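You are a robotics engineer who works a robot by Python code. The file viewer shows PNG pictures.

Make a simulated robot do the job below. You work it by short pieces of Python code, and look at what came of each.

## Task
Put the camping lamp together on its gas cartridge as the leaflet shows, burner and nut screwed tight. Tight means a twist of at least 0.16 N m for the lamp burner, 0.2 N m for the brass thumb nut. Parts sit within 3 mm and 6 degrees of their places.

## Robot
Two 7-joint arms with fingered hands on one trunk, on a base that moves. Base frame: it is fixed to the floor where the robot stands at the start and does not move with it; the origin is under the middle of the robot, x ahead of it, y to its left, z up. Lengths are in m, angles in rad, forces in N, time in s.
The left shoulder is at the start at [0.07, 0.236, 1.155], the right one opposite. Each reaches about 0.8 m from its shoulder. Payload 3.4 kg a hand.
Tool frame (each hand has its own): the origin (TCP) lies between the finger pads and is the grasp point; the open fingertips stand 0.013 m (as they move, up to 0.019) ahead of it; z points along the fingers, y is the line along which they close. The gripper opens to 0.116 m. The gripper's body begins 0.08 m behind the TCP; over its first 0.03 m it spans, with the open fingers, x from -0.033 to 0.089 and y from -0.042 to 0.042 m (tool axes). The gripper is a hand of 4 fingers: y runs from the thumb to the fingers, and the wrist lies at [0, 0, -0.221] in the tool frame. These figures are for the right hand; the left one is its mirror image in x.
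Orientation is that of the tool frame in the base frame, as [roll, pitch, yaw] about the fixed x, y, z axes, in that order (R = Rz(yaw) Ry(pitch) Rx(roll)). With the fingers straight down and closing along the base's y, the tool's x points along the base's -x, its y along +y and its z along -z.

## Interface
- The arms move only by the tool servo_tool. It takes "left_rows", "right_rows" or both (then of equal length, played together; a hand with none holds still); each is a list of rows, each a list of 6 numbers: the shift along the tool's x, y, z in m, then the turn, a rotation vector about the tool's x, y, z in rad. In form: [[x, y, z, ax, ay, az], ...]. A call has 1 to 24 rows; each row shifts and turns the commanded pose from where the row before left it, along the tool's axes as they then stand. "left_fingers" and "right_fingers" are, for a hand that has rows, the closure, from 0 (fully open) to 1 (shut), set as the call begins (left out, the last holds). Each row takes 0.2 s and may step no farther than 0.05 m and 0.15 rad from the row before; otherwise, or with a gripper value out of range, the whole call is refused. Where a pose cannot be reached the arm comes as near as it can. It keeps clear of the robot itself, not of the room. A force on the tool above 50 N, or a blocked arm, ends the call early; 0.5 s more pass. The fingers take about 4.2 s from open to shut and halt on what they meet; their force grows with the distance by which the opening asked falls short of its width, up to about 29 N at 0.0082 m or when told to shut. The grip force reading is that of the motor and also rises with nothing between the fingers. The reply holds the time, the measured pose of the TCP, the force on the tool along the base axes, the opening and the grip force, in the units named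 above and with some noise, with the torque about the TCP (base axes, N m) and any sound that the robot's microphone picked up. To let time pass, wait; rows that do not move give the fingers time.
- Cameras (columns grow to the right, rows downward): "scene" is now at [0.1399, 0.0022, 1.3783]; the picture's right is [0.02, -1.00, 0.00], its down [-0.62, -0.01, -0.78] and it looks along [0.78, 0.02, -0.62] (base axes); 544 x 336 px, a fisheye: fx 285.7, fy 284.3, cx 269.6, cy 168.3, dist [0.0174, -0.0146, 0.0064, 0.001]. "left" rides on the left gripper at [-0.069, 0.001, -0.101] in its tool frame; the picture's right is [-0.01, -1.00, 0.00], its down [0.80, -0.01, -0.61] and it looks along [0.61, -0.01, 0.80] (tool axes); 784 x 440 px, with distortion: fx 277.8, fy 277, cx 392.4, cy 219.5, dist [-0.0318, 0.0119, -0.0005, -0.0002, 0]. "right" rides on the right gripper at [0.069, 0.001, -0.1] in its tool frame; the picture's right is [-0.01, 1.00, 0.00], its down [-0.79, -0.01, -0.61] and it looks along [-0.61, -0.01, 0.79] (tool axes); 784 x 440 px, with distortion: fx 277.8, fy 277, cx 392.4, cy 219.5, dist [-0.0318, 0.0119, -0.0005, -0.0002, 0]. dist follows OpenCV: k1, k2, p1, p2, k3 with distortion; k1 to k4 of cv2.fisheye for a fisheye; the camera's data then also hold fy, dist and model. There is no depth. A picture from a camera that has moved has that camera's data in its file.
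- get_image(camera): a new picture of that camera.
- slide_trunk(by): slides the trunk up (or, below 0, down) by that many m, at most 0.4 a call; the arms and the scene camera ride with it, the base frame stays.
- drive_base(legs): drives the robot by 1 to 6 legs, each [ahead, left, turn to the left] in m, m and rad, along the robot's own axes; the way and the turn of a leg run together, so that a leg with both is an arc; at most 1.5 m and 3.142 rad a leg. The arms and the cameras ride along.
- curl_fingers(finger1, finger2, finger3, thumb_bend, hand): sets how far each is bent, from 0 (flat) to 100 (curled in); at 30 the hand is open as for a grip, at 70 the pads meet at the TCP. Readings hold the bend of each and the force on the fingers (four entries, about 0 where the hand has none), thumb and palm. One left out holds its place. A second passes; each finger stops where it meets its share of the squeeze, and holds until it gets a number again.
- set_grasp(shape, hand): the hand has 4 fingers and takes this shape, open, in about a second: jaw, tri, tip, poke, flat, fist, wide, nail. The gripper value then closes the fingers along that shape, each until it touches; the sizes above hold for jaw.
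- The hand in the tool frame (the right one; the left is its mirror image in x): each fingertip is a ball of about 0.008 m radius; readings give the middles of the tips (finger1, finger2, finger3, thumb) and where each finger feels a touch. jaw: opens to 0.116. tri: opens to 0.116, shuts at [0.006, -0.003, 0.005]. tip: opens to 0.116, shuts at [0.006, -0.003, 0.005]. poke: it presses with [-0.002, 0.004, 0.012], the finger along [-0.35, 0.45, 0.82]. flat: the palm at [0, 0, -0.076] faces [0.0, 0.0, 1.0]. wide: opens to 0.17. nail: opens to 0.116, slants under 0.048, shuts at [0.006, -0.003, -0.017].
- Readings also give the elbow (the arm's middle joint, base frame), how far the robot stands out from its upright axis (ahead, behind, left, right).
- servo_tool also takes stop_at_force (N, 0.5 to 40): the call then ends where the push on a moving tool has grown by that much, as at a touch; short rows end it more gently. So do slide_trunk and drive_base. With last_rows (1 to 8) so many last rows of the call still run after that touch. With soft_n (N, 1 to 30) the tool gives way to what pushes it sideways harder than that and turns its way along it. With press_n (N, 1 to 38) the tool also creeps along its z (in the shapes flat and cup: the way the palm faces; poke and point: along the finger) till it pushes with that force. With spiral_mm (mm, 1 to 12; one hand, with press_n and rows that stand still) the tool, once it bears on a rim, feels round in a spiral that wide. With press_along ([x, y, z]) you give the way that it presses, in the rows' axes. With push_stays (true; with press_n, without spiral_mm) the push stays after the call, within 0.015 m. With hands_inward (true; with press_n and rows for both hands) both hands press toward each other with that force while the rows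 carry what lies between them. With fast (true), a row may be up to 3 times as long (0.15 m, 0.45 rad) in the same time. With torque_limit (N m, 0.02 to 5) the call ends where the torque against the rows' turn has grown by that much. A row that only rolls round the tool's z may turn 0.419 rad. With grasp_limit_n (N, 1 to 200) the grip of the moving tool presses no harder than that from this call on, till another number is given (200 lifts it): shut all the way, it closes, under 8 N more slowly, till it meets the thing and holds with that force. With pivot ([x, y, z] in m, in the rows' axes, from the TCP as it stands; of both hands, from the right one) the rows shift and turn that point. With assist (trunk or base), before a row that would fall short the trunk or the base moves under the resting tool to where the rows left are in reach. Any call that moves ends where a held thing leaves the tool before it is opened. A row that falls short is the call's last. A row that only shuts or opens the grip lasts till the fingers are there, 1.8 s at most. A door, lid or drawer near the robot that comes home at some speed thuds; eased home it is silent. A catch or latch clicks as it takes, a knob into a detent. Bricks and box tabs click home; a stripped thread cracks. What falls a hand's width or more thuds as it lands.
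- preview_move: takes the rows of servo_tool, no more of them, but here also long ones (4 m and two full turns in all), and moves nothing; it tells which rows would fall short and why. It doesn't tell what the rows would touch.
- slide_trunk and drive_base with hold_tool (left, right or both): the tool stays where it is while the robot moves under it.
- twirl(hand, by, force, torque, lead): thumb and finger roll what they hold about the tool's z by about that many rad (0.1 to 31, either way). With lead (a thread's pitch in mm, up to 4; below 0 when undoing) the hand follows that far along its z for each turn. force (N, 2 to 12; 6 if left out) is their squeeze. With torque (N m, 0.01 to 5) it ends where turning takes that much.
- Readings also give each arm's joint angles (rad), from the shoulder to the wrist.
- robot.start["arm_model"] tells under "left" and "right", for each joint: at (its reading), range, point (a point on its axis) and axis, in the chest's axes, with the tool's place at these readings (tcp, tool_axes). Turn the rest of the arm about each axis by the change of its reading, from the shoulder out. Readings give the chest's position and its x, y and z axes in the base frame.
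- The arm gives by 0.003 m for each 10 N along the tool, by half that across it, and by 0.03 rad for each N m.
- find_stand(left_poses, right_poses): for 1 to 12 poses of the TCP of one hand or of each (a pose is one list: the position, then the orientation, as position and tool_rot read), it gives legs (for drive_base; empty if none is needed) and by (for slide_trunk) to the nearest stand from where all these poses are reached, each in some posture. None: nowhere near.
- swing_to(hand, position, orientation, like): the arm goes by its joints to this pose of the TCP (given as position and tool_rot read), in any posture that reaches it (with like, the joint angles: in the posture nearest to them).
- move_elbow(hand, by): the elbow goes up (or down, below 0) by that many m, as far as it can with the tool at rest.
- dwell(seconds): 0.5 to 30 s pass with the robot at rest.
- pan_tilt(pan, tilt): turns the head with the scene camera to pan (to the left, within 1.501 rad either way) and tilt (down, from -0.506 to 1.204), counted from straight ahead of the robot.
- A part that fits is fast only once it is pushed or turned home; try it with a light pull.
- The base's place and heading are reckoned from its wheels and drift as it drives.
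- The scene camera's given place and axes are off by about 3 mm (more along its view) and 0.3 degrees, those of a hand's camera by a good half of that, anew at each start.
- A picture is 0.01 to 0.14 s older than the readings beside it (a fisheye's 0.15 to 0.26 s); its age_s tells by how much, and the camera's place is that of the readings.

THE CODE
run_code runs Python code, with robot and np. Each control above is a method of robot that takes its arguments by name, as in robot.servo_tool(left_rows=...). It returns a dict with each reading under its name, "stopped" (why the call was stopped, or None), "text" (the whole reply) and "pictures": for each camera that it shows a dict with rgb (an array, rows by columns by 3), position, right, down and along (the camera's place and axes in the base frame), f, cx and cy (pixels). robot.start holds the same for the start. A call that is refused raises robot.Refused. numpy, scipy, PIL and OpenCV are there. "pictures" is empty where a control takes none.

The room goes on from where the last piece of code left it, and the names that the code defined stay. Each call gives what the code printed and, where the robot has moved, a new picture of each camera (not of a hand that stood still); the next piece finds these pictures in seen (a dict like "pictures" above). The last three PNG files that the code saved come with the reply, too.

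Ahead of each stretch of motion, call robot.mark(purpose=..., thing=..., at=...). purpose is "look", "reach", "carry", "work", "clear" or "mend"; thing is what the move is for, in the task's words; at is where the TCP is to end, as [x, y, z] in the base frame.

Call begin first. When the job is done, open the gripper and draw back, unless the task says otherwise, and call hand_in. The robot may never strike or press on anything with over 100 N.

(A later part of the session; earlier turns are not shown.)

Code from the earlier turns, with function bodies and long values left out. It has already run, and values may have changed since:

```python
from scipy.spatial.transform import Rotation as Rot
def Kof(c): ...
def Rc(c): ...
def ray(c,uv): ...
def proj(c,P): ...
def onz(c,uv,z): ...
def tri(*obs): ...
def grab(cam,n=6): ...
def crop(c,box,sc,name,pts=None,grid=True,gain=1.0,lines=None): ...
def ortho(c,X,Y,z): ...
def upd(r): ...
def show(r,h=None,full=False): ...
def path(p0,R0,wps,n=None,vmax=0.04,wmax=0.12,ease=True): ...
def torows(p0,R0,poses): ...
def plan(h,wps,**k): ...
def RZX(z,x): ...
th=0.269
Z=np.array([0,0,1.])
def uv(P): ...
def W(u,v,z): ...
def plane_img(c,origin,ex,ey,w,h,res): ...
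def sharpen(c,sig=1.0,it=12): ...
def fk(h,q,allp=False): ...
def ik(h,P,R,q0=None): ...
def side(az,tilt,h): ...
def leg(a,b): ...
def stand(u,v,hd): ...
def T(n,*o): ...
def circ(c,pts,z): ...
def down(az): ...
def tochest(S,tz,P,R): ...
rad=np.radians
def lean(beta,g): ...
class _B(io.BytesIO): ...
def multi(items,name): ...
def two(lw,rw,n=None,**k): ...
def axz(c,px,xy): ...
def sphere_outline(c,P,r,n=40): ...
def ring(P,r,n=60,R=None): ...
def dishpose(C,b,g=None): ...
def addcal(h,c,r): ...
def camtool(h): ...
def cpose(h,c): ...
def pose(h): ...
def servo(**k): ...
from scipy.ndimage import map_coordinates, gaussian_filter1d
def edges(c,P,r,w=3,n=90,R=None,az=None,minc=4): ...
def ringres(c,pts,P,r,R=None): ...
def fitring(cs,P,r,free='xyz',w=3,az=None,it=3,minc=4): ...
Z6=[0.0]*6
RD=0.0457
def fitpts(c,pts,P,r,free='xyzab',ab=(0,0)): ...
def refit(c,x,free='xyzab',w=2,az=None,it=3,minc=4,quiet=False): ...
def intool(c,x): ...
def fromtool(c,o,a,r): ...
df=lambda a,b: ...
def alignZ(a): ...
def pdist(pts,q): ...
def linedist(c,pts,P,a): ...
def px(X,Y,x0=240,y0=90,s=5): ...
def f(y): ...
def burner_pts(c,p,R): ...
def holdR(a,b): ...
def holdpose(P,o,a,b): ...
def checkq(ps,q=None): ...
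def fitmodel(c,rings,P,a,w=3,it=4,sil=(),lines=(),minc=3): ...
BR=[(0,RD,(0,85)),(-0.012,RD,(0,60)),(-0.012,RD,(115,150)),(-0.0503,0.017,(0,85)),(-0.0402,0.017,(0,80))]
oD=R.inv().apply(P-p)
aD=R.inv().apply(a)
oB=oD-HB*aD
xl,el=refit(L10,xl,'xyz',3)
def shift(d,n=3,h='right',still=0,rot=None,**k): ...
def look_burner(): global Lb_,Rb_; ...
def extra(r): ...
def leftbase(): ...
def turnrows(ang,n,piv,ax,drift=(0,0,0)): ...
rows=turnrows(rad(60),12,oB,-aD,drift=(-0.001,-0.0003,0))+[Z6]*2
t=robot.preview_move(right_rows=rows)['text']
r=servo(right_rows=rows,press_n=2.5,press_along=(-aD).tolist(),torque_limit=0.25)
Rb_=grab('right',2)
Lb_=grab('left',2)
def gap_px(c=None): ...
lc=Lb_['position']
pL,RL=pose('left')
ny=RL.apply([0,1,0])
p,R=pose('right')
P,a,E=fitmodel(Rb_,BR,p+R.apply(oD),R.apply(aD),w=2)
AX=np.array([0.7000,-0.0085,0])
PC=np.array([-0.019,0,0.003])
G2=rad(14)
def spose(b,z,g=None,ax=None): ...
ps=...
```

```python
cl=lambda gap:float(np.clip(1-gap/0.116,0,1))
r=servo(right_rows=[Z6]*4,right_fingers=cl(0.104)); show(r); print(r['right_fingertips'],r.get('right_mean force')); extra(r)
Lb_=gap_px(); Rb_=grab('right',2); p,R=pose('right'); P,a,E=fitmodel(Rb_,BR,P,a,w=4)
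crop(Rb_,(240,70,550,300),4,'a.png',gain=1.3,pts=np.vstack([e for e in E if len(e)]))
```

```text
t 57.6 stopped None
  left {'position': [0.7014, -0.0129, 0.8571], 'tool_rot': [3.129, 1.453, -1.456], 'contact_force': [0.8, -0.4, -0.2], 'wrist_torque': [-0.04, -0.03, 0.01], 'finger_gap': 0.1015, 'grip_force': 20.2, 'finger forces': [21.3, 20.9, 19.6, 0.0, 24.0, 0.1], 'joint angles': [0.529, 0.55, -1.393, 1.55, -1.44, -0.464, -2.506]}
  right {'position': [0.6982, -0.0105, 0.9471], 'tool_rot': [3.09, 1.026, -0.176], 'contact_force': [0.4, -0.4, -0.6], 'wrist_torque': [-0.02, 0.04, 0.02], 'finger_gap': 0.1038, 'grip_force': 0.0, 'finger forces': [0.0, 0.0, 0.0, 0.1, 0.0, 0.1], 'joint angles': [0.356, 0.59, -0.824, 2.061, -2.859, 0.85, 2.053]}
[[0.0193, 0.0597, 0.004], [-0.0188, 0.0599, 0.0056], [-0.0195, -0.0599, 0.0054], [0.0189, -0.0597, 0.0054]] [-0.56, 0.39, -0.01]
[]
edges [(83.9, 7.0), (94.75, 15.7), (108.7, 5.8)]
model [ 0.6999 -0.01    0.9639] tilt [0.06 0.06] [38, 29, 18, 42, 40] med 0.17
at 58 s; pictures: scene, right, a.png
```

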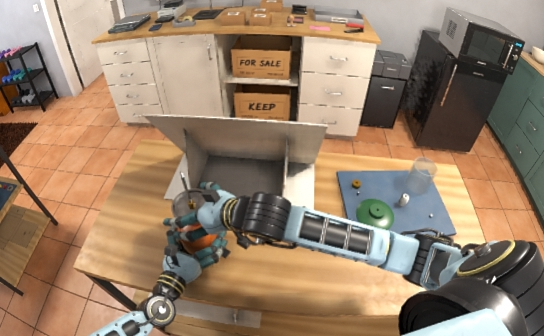

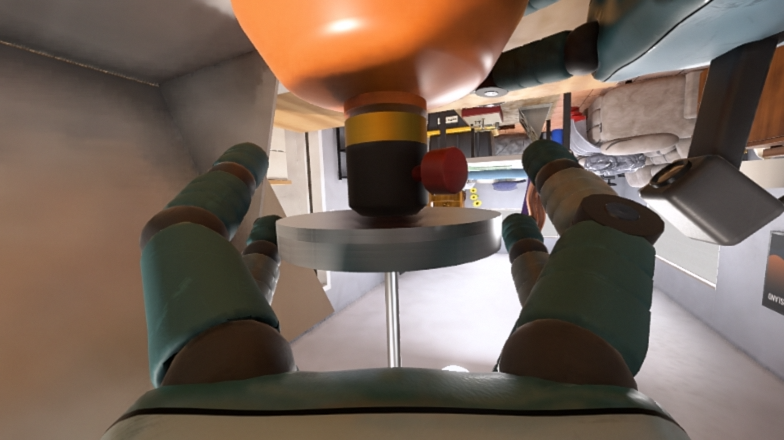

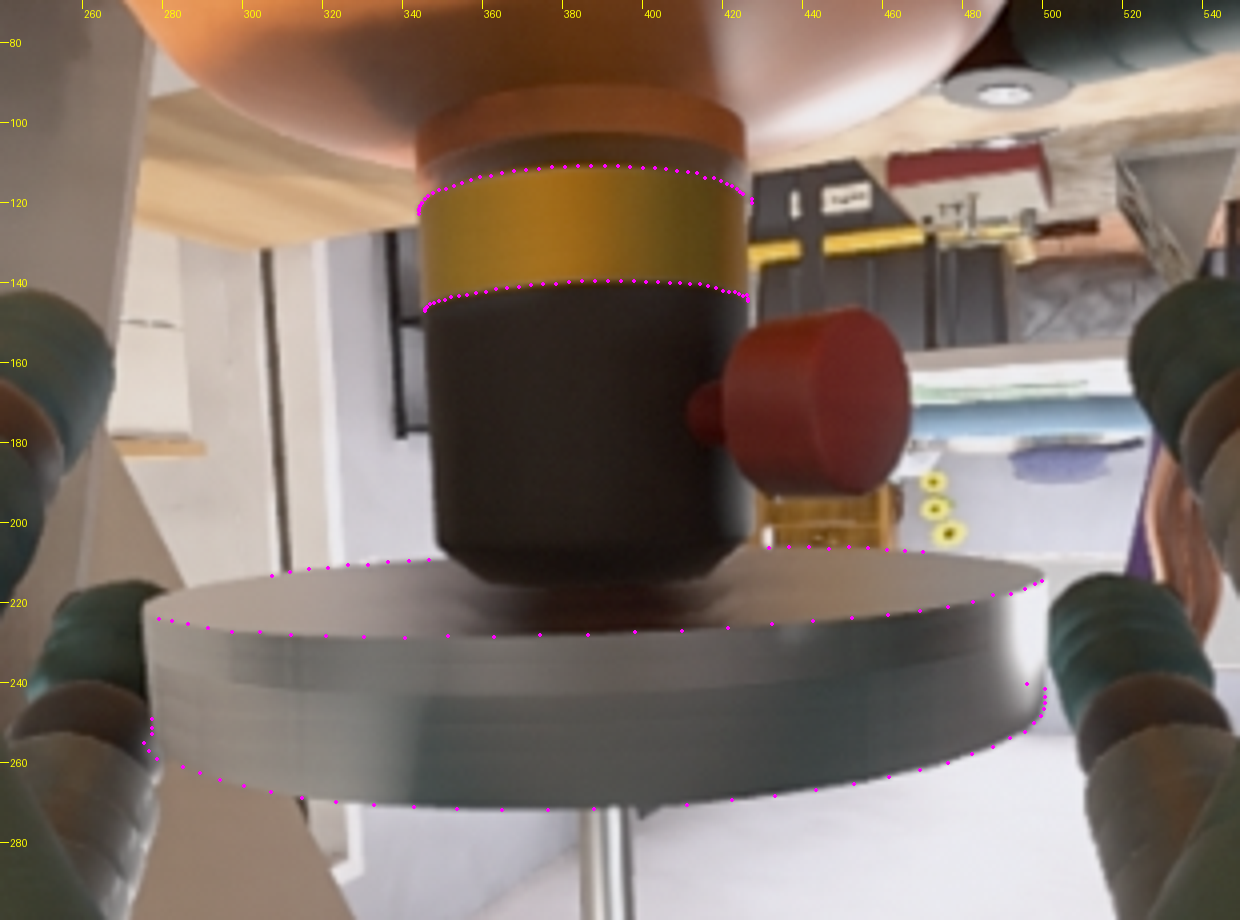

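```python
AX=np.array([0.7000,-0.0090,0]); PC=np.array([-0.019,0,0.005]); G2=rad(16)
def eased(n):
    w=np.ones(n); w[0]=w[-1]=0.35; w[1]=w[-2]=0.7; return np.cumsum(w)/w.sum()
sm=lambda x:(lambda t:t*t*(3-2*t))(np.clip(x,0,1))
def cur_beta(R): x=R.apply([1,0,0]); return np.degrees(np.arctan2(x[1],x[0])-th)
p,R=pose('right'); b0=cur_beta(R); g0=np.arccos(-R.apply([0,0,1])[2]); C0=p+R.apply(PC); print(b0,np.degrees(g0),C0)
E0=R*lean(th+rad(b0),g0).inv(); ps=[]
for s_ in eased(24):
    k=sm(s_/0.3); b=b0+(255-b0)*(s_-0.05*sm(s_/0.15))/0.95; g=g0+(G2-g0)*k
    Q=Rot.from_rotvec(E0.as_rotvec()*(1-k))*lean(th+rad(b),g); C=C0+(AX+[0,0,0.958]-C0)*sm(s_/0.22)+Z*0.012*sm(s_/0.2)*sm((1-s_)/0.2)
    ps.append((C-Q.apply(PC),Q))
rows=torows(p,R,ps); print(np.linalg.norm(np.array(rows)[:,3:],axis=1).round(2))
print([round(float((lambda o,a:o[0]+a[0]*(-0.076-o[2])/a[2])(Q.inv().apply(AX+[0,0,.958]-P_),Q.inv().apply(Z))),3) for P_,Q in ps[:10]])
t=robot.preview_move(right_rows=rows)['text']; assert t.startswith('every'),t
robot.mark(purpose="work",thing="lamp burner",at=ps[-1][0].tolist())
r=servo(right_rows=rows,fast=True); show(r); print([l for l in r['text'].split('\n') if 'reach' in l or 'allow' in l]); extra(r)
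def dishlook(zt=0.964):
    global Rb_
    Rb_=grab('right',2); p,R=cpose('right',Rb_); best=None
    for dx in (-0.002,0,0.002):
      for dy in (-0.002,0,0.002):
        for dz in (-0.0015,0.0015):
          try:
            x,e=refit(Rb_,np.r_[AX[0]+dx,AX[1]+dy,zt+dz,RD,0,0],'xyz',3,quiet=True); n=(np.abs(ringres(Rb_,e,x[:3],RD))<0.4).sum()
            if best is None or n>best[0]: best=(n,x,e)
          except Exception: pass
    n,x,e=best; print('dish',x[:3],n,'mid rim - pinch',x[:3]-[0,0,0.006]-p-R.apply(PC),'beta',cur_beta(R))
    crop(Rb_,(240,90,550,330),3,'a.png',pts=e); return x[:3]-[0,0,0.006]-p-R.apply(PC)
off=dishlook(); gap_px();
```

```text
-25.689770914593815 58.8778611164453 [ 0.6837 -0.0092  0.962 ]
[0.07 0.12 0.17 0.22 0.28 0.27 0.25 0.23 0.23 0.23 0.23 0.23 0.23 0.23 0.23 0.23 0.23 0.23 0.23 0.23 0.23 0.23 0.16 0.08]
[-0.121, -0.115, -0.098, -0.082, -0.066, -0.052, -0.044, -0.042, -0.042, -0.042]
t 62.9 stopped None
  left {'position': [0.7013, -0.0127, 0.8577], 'tool_rot': [3.129, 1.453, -1.456], 'contact_force': [1.0, 0.9, 0.5], 'wrist_torque': [-0.04, -0.01, 0.02], 'finger_gap': 0.1015, 'grip_force': 20.4, 'finger forces': [21.2, 21.0, 19.5, 0.1, 24.6, 0.0], 'joint angles': [0.527, 0.548, -1.395, 1.548, -1.447, -0.466, -2.503]}
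  right {'position': [0.7031, -0.027, 0.9589], 'tool_rot': [-3.139, 0.283, -1.562], 'contact_force': [1.1, 0.4, -0.5], 'wrist_torque': [0.01, 0.0, 0.0], 'finger_gap': 0.1038, 'grip_force': 0.0, 'finger forces': [0.1, 0.0, 0.0, 0.0, 0.0, 0.0], 'joint angles': [1.447, 0.159, -1.606, 1.445, -1.927, 1.649, -2.599]}
["right joints allow a turn about the tool's z of: [5.934, -0.349]"]
[]
dish [ 0.6987 -0.0101  0.964 ] 77 mid rim - pinch [-0.0037 -0.0004 -0.0009] beta -104.82274325581425
edges [(83.75, 10.0), (94.7, 16.4), (108.6, 6.5)]
at 63 s; pictures: scene, right, a.png
```

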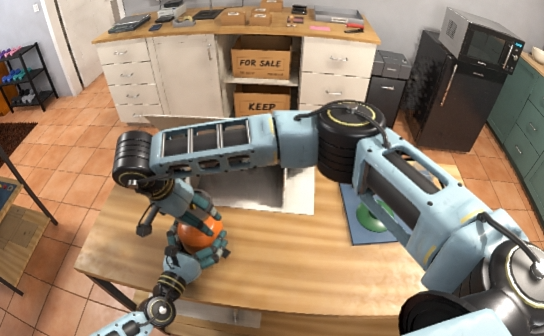

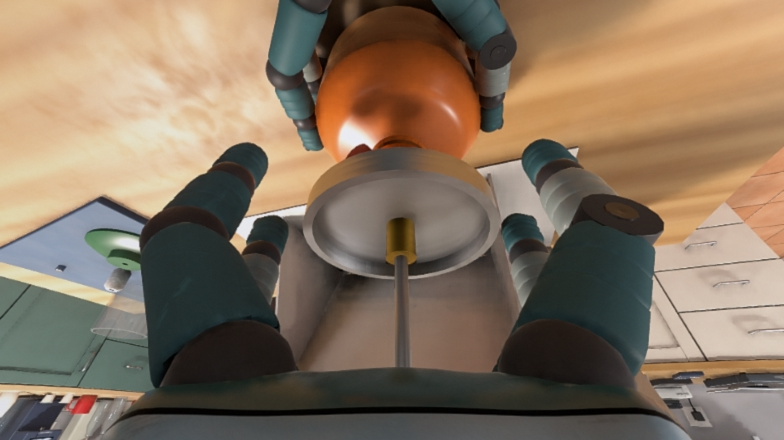

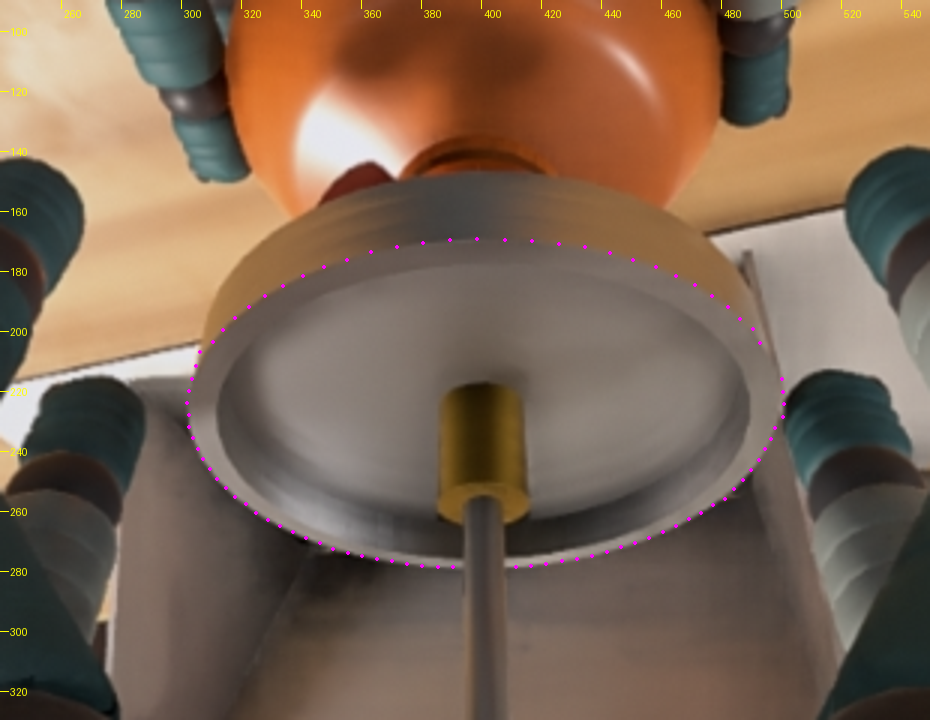

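```python
r=shift(off*[0.85,0.85,1],1,still=5,right_fingers=cl(0.0872),grasp_limit_n=14); show(r); print(r['right_fingertips'],r.get('right_touch'),r.get('right_mean force'))
off=dishlook(); gap_px();
```

```text
t 64.2 stopped None
  left {'position': [0.7013, -0.0127, 0.8577], 'tool_rot': [3.129, 1.453, -1.456], 'contact_force': [1.2, 0.5, 0.0], 'wrist_torque': [-0.03, -0.04, 0.0], 'finger_gap': 0.1015, 'grip_force': 20.4, 'finger forces': [21.2, 21.0, 19.3, 0.0, 24.3, 0.0], 'joint angles': [0.527, 0.548, -1.395, 1.548, -1.445, -0.466, -2.503]}
  right {'position': [0.6978, -0.026, 0.9559], 'tool_rot': [-3.137, 0.282, -1.562], 'contact_force': [1.0, 0.3, -0.4], 'wrist_torque': [0.0, -0.02, -0.03], 'finger_gap': 0.0882, 'grip_force': 0.0, 'finger forces': [0.1, 0.1, 0.8, 0.1, 0.0, 0.1], 'joint angles': [1.447, 0.147, -1.606, 1.417, -1.927, 1.644, -2.611]}
[[0.0188, 0.052, 0.0052], [-0.0188, 0.0525, 0.0049], [-0.019, -0.0534, 0.0047], [0.0182, -0.0521, 0.005]] [None, None, [-0.0191, -0.0456, 0.0058], None] [0.28, 0.0, 0.22]
dish [ 0.6979 -0.0096  0.9637] 83 mid rim - pinch [-0.     -0.0013  0.0003] beta -105.06742705527884
edges [(83.75, 10.5), (94.75, 15.4), (108.55, 6.5)]
at 64 s; pictures: scene, right, a.png
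```

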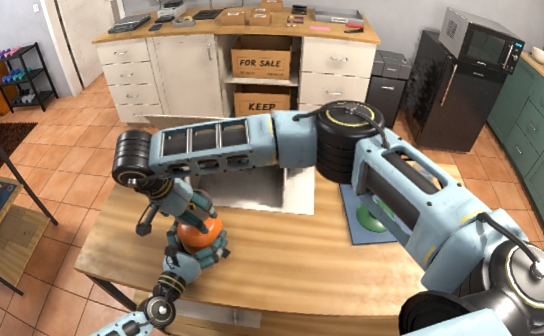

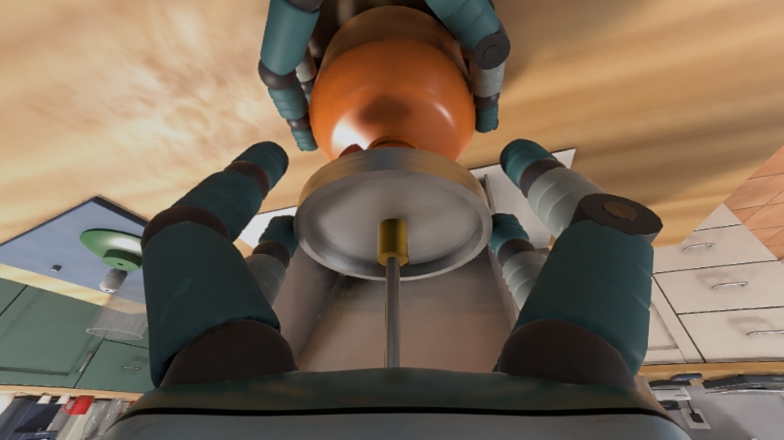

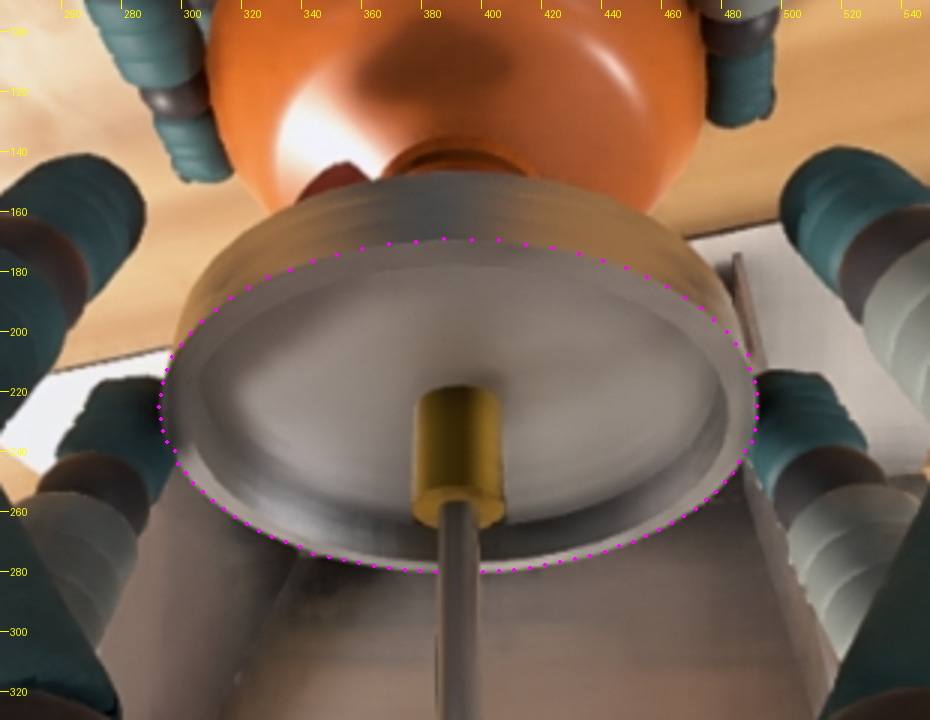

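```python
r=servo(right_rows=[Z6]*3,right_fingers=cl(0.082)); show(r); print(r['right_fingertips'],r.get('right_touch'),r.get('right_mean force'))
off=dishlook(); gap_px();
```

```text
t 65.7 stopped None
  left {'position': [0.7013, -0.0127, 0.8577], 'tool_rot': [3.131, 1.453, -1.453], 'contact_force': [0.7, -0.1, -0.5], 'wrist_torque': [-0.05, -0.05, 0.04], 'finger_gap': 0.1015, 'grip_force': 19.8, 'finger forces': [21.3, 20.9, 19.3, 0.0, 24.4, 0.1], 'joint angles': [0.527, 0.548, -1.395, 1.548, -1.447, -0.466, -2.501]}
  right {'position': [0.698, -0.0259, 0.9559], 'tool_rot': [-3.137, 0.282, -1.562], 'contact_force': [1.5, -0.2, 0.4], 'wrist_torque': [-0.03, 0.04, -0.06], 'finger_gap': 0.0826, 'grip_force': 0.1, 'finger forces': [0.0, 1.5, 2.9, 0.1, 0.1, 0.0], 'joint angles': [1.447, 0.147, -1.606, 1.419, -1.927, 1.644, -2.611]}
[[0.0191, 0.0479, 0.0047], [-0.0189, 0.0508, 0.0037], [-0.0196, -0.0516, 0.0039], [0.0176, -0.0487, 0.0036]] [None, [-0.0179, 0.0443, 0.0046], [-0.0186, -0.0453, 0.0055], None] [0.81, 0.12, 0.27]
dish [ 0.6978 -0.0095  0.9637] 77 mid rim - pinch [-0.0003 -0.0015  0.0003] beta -105.07090735469988
edges [(83.75, 10.9), (94.85, 12.3), (108.55, 7.3)]
at 66 s; pictures: scene, right, a.png
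```

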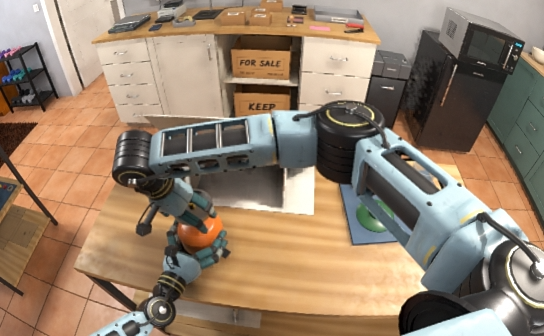

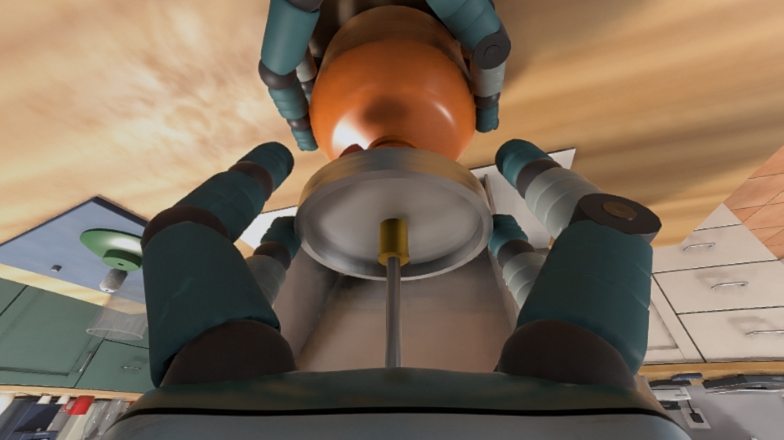

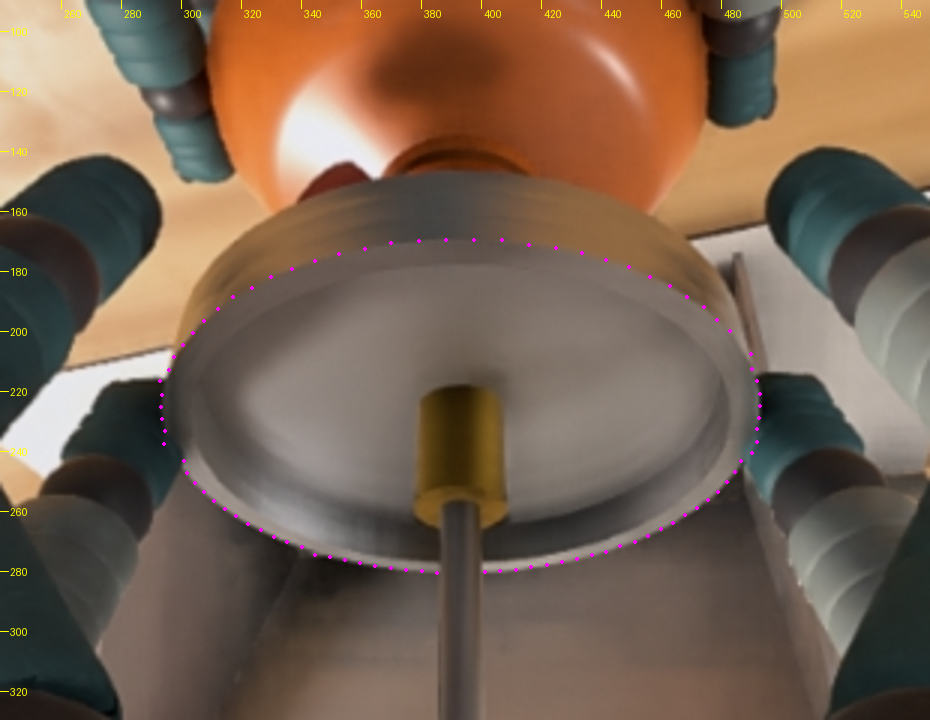

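```python
def brief(r):
    print('t',r['time_s'],r['stopped'],'| R F',r.get('right_mean force',r['right_contact_force']),'T',r['right_wrist_torque'],'ff',r['right_finger forces'][:5],'| L F',r.get('left_mean force',r['left_contact_force']),'T',r['left_wrist_torque'],'q',r['right_joint angles'],[l for l in r['text'].split('\n') if 'reach' in l or 'sound' in l or 'hear' in l])
def stroke(ang,n,piv,ax,pitch=0.0015,ease=(True,True),**k):
    w=np.ones(n)
    if ease[0]: w[0]=0.5
    if ease[1]: w[-1]=0.5
    w*=ang/w.sum(); rows=[[float(v) for v in np.r_[ax*pitch*a_/(2*np.pi),ax*a_]] for a_ in w]
    r=servo(right_rows=rows,pivot=[float(v) for v in piv],**k); brief(r); extra(r); return r
p,R=pose('right'); axD=R.inv().apply([0,0,-1.0]); pivD=PC+R.inv().apply(off)*[1,0.5,1]; print(pivD,axD)
r=stroke(rad(157),20,pivD,axD,right_fingers=cl(0.075),torque_limit=0.2)
off=dishlook(0.963); gap_px();
```

```text
[-0.0177  0.0002  0.0043] [0.277  0.0025 0.9609]
t 70.6 None | R F [3.1, 2.1, 1.7] T [-0.07, 0.03, 0.11] ff [0.0, 21.2, 17.4, 0.0, 0.0] | L F [-3.2, -2.2, 0.7] T [0.02, -0.08, -0.07] q [1.304, 0.105, -1.243, 0.883, -1.709, 1.733, -0.394] []
[]
dish [ 0.6986 -0.0094  0.9631] 75 mid rim - pinch [ 0.0014  0.0017 -0.0002] beta 97.86387466838822
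edges [(85.5, 10.6), (94.7, 16.9), (108.75, 6.6)]
at 71 s; pictures: scene, right, a.png
```

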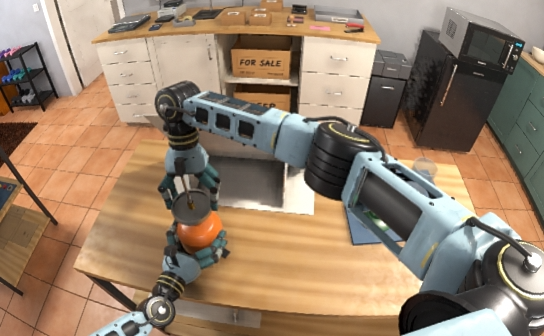

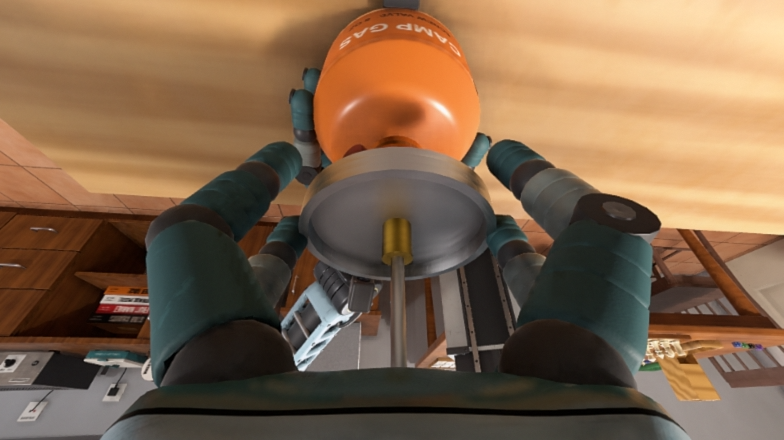

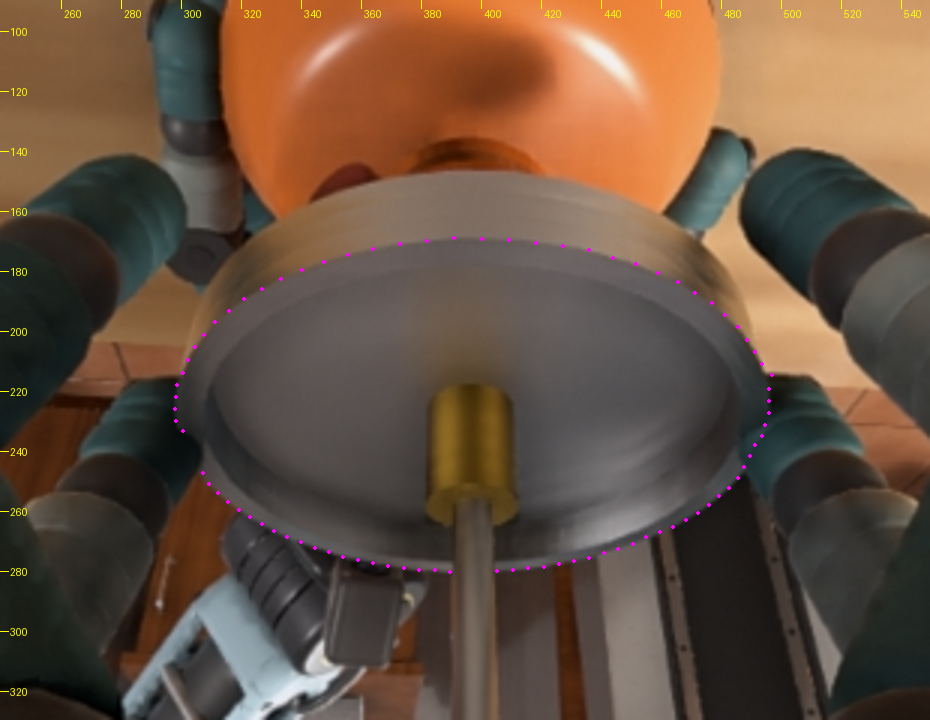

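```python
r=stroke(rad(165),21,pivD,axD,pitch=0.0012,torque_limit=0.2)
off=dishlook(0.963); gap_px();
```

```text
t 75.4 None | R F [2.0, -1.6, 1.3] T [0.08, 0.0, 0.02] ff [0.0, 21.3, 22.7, 0.0, 0.0] | L F [-2.1, -0.5, 0.3] T [0.01, -0.02, 0.04] q [1.016, 0.244, -1.134, 1.665, -2.396, 1.806, 2.876] []
[]
dish [ 0.6971 -0.0103  0.9644] 69 mid rim - pinch [ 0.001  -0.0006 -0.0014] beta -66.95013655950088
edges [(87.05, 13.1), (94.7, 15.0), (108.6, 6.4)]
at 75 s; pictures: scene, right, a.png
```

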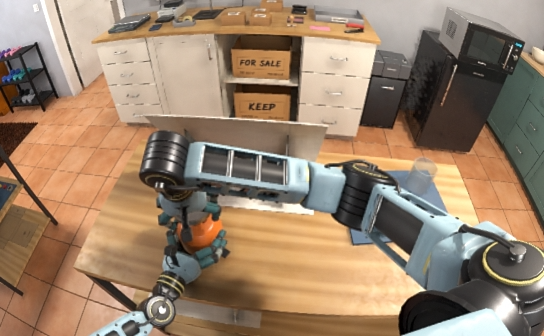

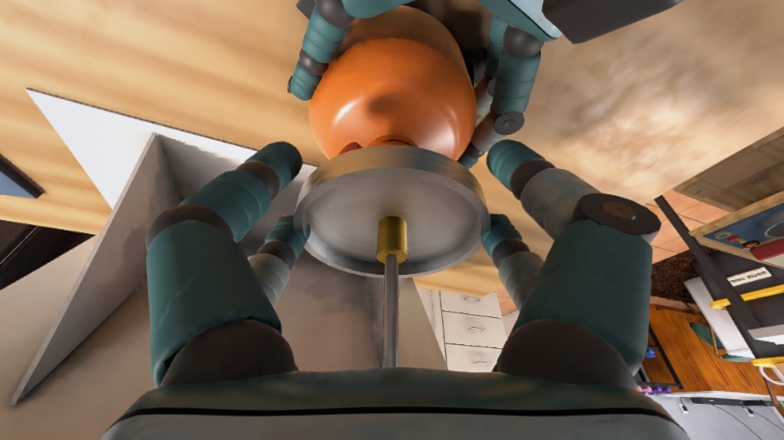

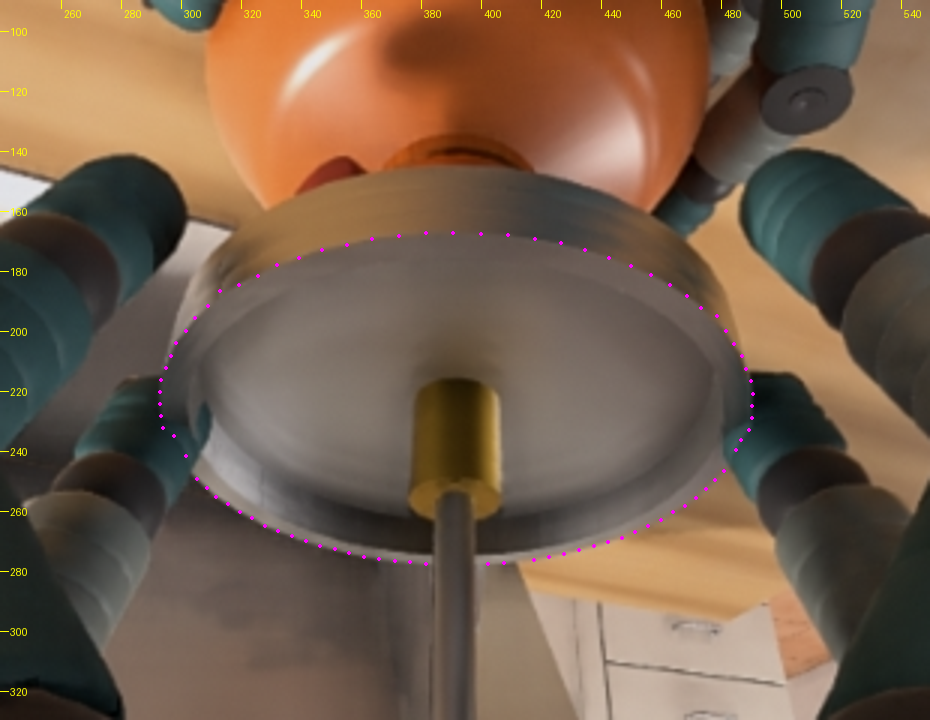

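```python
def swingback(ang,n,piv,ax,lift=0.008,drift=(0,0,0)):
    p,R=pose('right'); C=p+R.apply(piv); ps=[]
    for s_ in eased(n):
        Q=R*Rot.from_rotvec(-ax*ang*s_); ps.append((C+np.array(drift)*s_+Z*lift*sm(s_/0.2)*sm((1-s_)/0.2)-Q.apply(piv),Q))
    return torows(p,R,ps)
r=servo(right_rows=[Z6],right_fingers=cl(0.104)); print(r['right_finger_gap'],r['right_finger forces'])
assert r['right_finger_gap']>0.098
rows=swingback(rad(322),20,pivD,axD,drift=(-0.0007,-0.0005,0))
t=robot.preview_move(right_rows=rows)['text']; assert t.startswith('every'),t
r=servo(right_rows=rows,fast=True); brief(r)
AX=np.array([0.6985,-0.0095,0]); off=dishlook(0.963); gap_px();
```

```text
0.1049 [0.1, 6.3, 9.2, 0.0, 0.0, 0.1]
t 82.0 None | R F [-0.1, 0.1, 0.7] T [0.01, -0.03, 0.0] ff [0.1, 0.0, 0.0, 0.0, 0.0] | L F [-2.2, 0.1, -0.5] T [-0.02, 0.02, 0.04] q [1.454, 0.14, -1.616, 1.419, -1.923, 1.642, -2.599] []
dish [ 0.6972 -0.0098  0.963 ] 82 mid rim - pinch [-0.0001  0.0003 -0.0001] beta -104.9361502613301
edges [(86.6, 11.2), (94.6, 14.5), (108.55, 7.6)]
at 82 s; pictures: scene, right, a.png
```

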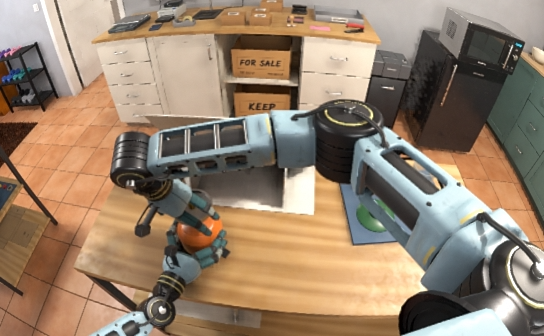

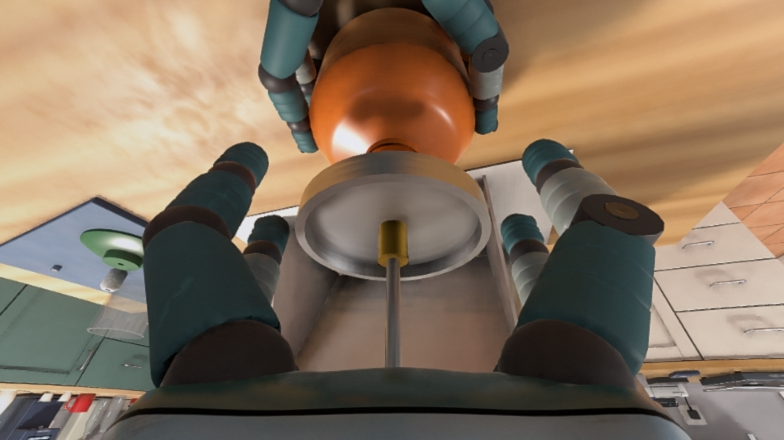

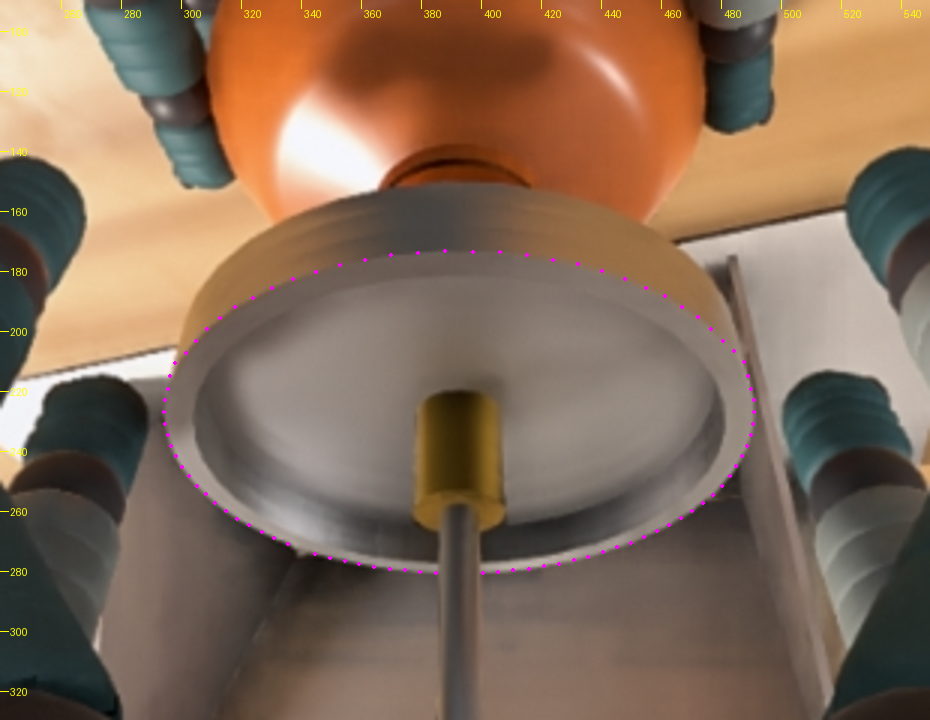

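```python
r=servo(right_rows=[Z6]*3,right_fingers=cl(0.078)); brief(r)
r=stroke(rad(165),21,pivD,axD,pitch=0.001,torque_limit=0.2); gap_px()
if r['stopped'] is None:
    r=stroke(rad(157),20,pivD,axD,pitch=0.001,torque_limit=0.2); gap_px()
off=dishlook(0.9625)
```

```text
t 83.9 None | R F [0.53, 0.41, -0.52] T [-0.03, 0.07, 0.01] ff [0.0, 3.9, 5.7, 0.1, 0.0] | L F [-1.83, -0.69, -0.09] T [0.01, 0.02, 0.02] q [1.452, 0.141, -1.616, 1.422, -1.925, 1.641, -2.599] []
t 88.7 None | R F [2.6, 2.8, -0.6] T [0.03, 0.03, 0.14] ff [0.0, 19.4, 15.7, 0.0, 0.1] | L F [-3.2, -3.0, -0.6] T [0.12, -0.1, -0.01] q [1.29, 0.155, -1.236, 0.96, -1.696, 1.705, -0.229] []
[]
edges [(88.6, 11.2), (94.7, 15.3), (108.65, 4.3)]
t 93.3 None | R F [3.0, 0.6, 1.5] T [0.05, -0.03, -0.01] ff [0.0, 22.2, 25.1, 0.0, 0.0] | L F [-3.3, -1.2, 0.6] T [0.05, -0.04, 0.0] q [1.019, 0.248, -1.14, 1.669, -2.388, 1.803, 2.889] []
[]
edges [(90.15, 12.5), (94.65, 15.6), (108.55, 7.2)]
dish [ 0.6974 -0.0096  0.9626] 76 mid rim - pinch [ 0.0002 -0.0007 -0.0011] beta -67.5568432810465
at 93 s; pictures: scene, right, a.png
```

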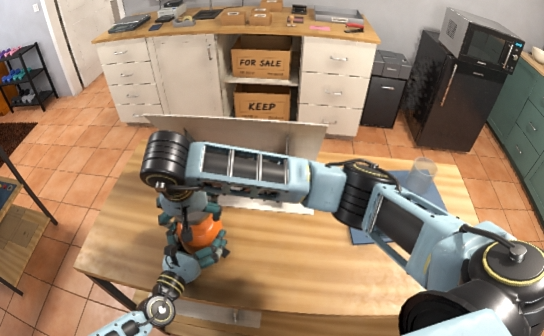

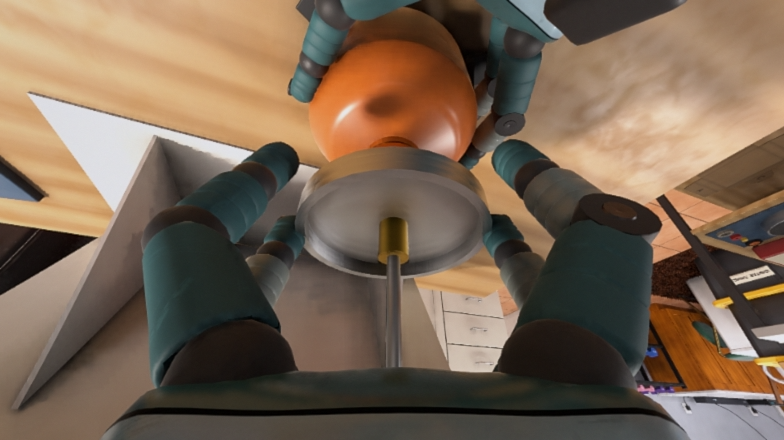

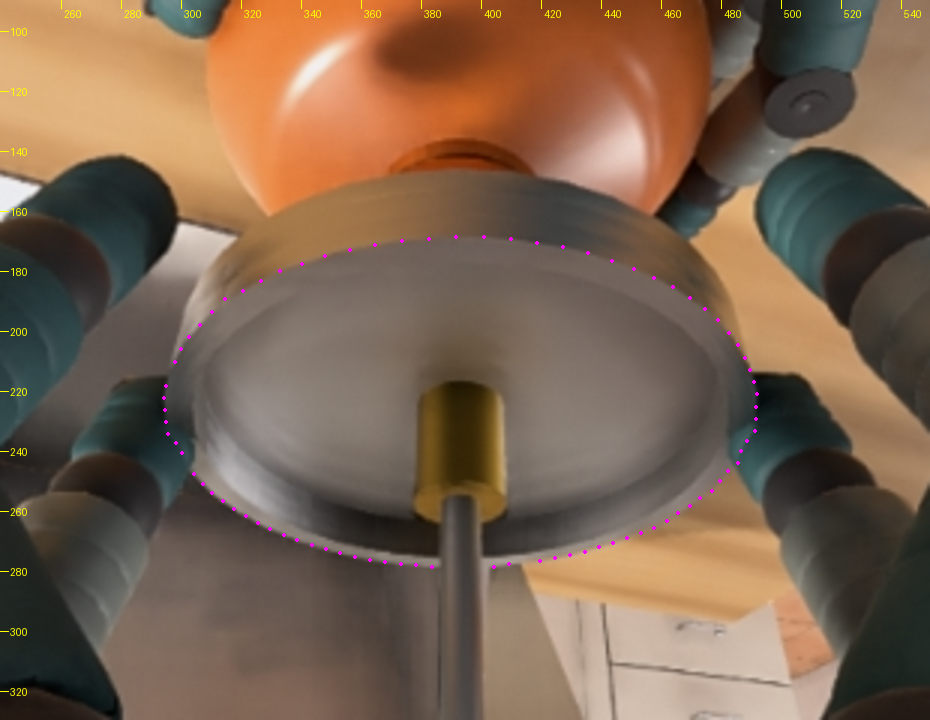

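```python
def letgo(gap,n=8):
    r=servo(right_rows=[Z6]*n,right_fingers=cl(gap))
    for i in range(4):
        print('open',r['time_s'],r['right_finger_gap'],r['right_finger forces'],r.get('right_mean force'),r['right_wrist_torque'])
        if max(r['right_finger forces'])<0.5: break
        r=servo(right_rows=[Z6]*3)
    return r
r=letgo(0.104); print(r['right_fingertips'])
assert max(r['right_finger forces'])<0.5
rows=swingback(rad(322),20,pivD,axD,drift=(0,-0.0003,0))
t=robot.preview_move(right_rows=rows)['text']; assert t.startswith('every'),t
r=servo(right_rows=rows,fast=True); brief(r)
off=dishlook(0.962); gap_px()
assert np.linalg.norm(off)<0.0025
r=servo(right_rows=[Z6]*3,right_fingers=cl(0.078)); brief(r)
r=stroke(rad(165),21,pivD,axD,pitch=0.001,torque_limit=0.2); Lb_=gap_px()
```

```text
open 95.9 0.103 [0.0, 0.1, 0.1, 0.0, 0.1, 0.0] [3.02, -0.01, 4.06] [0.0, -0.02, -0.03]
[[0.0186, 0.0607, 0.0051], [-0.0193, 0.0598, 0.0063], [-0.0194, -0.055, 0.006], [0.0174, -0.0591, 0.0045]]
t 100.5 None | R F [0.0, 0.6, -0.5] T [-0.01, -0.02, -0.02] ff [0.0, 0.0, 0.0, 0.0, 0.0] | L F [-1.1, 0.8, 0.0] T [0.03, 0.03, 0.02] q [1.454, 0.138, -1.616, 1.415, -1.923, 1.639, -2.594] []
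dish [ 0.6964 -0.0096  0.9623] 83 mid rim - pinch [ 0.0007  0.     -0.0008] beta -105.47739066944136
edges [(90.15, 10.7), (94.7, 15.0), (108.6, 6.5)]
t 102.3 None | R F [0.98, 0.47, 0.09] T [0.03, 0.02, -0.1] ff [0.0, 2.9, 5.2, 0.0, 0.0] | L F [-1.25, 0.08, 0.03] T [0.04, -0.03, 0.03] q [1.454, 0.14, -1.616, 1.415, -1.922, 1.639, -2.599] []
t 107.2 None | R F [2.0, 4.0, 1.8] T [-0.03, -0.05, 0.05] ff [0.1, 17.8, 14.2, 0.0, 0.1] | L F [-2.1, -3.5, -0.4] T [0.08, -0.02, -0.04] q [1.279, 0.162, -1.225, 0.97, -1.705, 1.709, -0.227] []
[]
edges [(91.95, 9.3), (94.95, 16.5), (109.2, 4.3)]
at 107 s; pictures: scene, right, a.png
```

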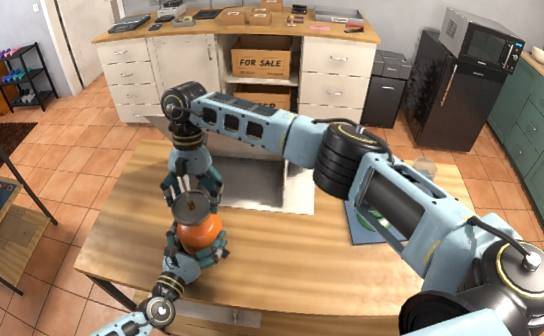

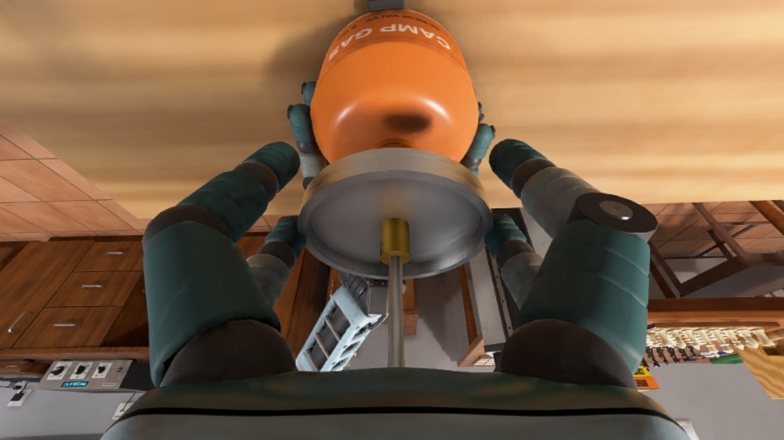

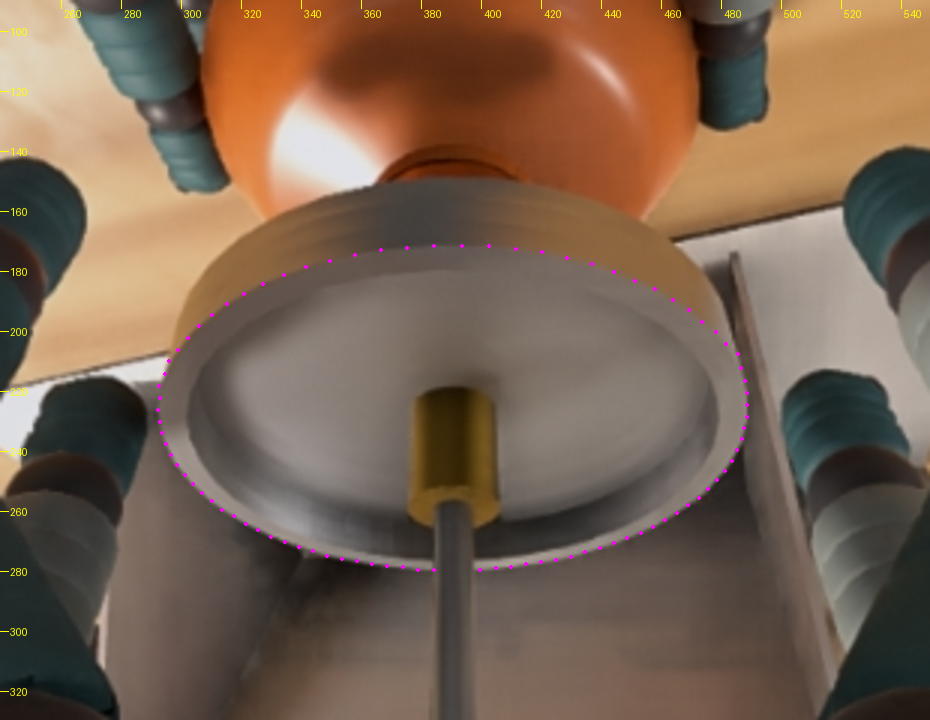

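```python
r=stroke(rad(157),24,pivD,axD,pitch=0.001,torque_limit=0.18); Lb_=gap_px(); off=dishlook(0.962)
crop(Lb_,(300,0,490,125),6,'b.png',gain=1.4)
```

```text
t 112.5 None | R F [2.2, 0.8, 1.6] T [-0.04, 0.15, -0.03] ff [0.0, 22.8, 23.6, 0.0, 0.1] | L F [-1.8, -1.0, -0.1] T [0.09, 0.07, 0.02] q [1.026, 0.257, -1.154, 1.676, -2.375, 1.792, 2.894] []
[]
edges [(92.95, 7.9), (95.35, 11.7), (108.55, 6.0)]
dish [ 0.6975 -0.0105  0.9618] 72 mid rim - pinch [-0.0001  0.     -0.0016] beta -67.21030172908046
at 112 s; pictures: scene, right, a.png, b.png
```

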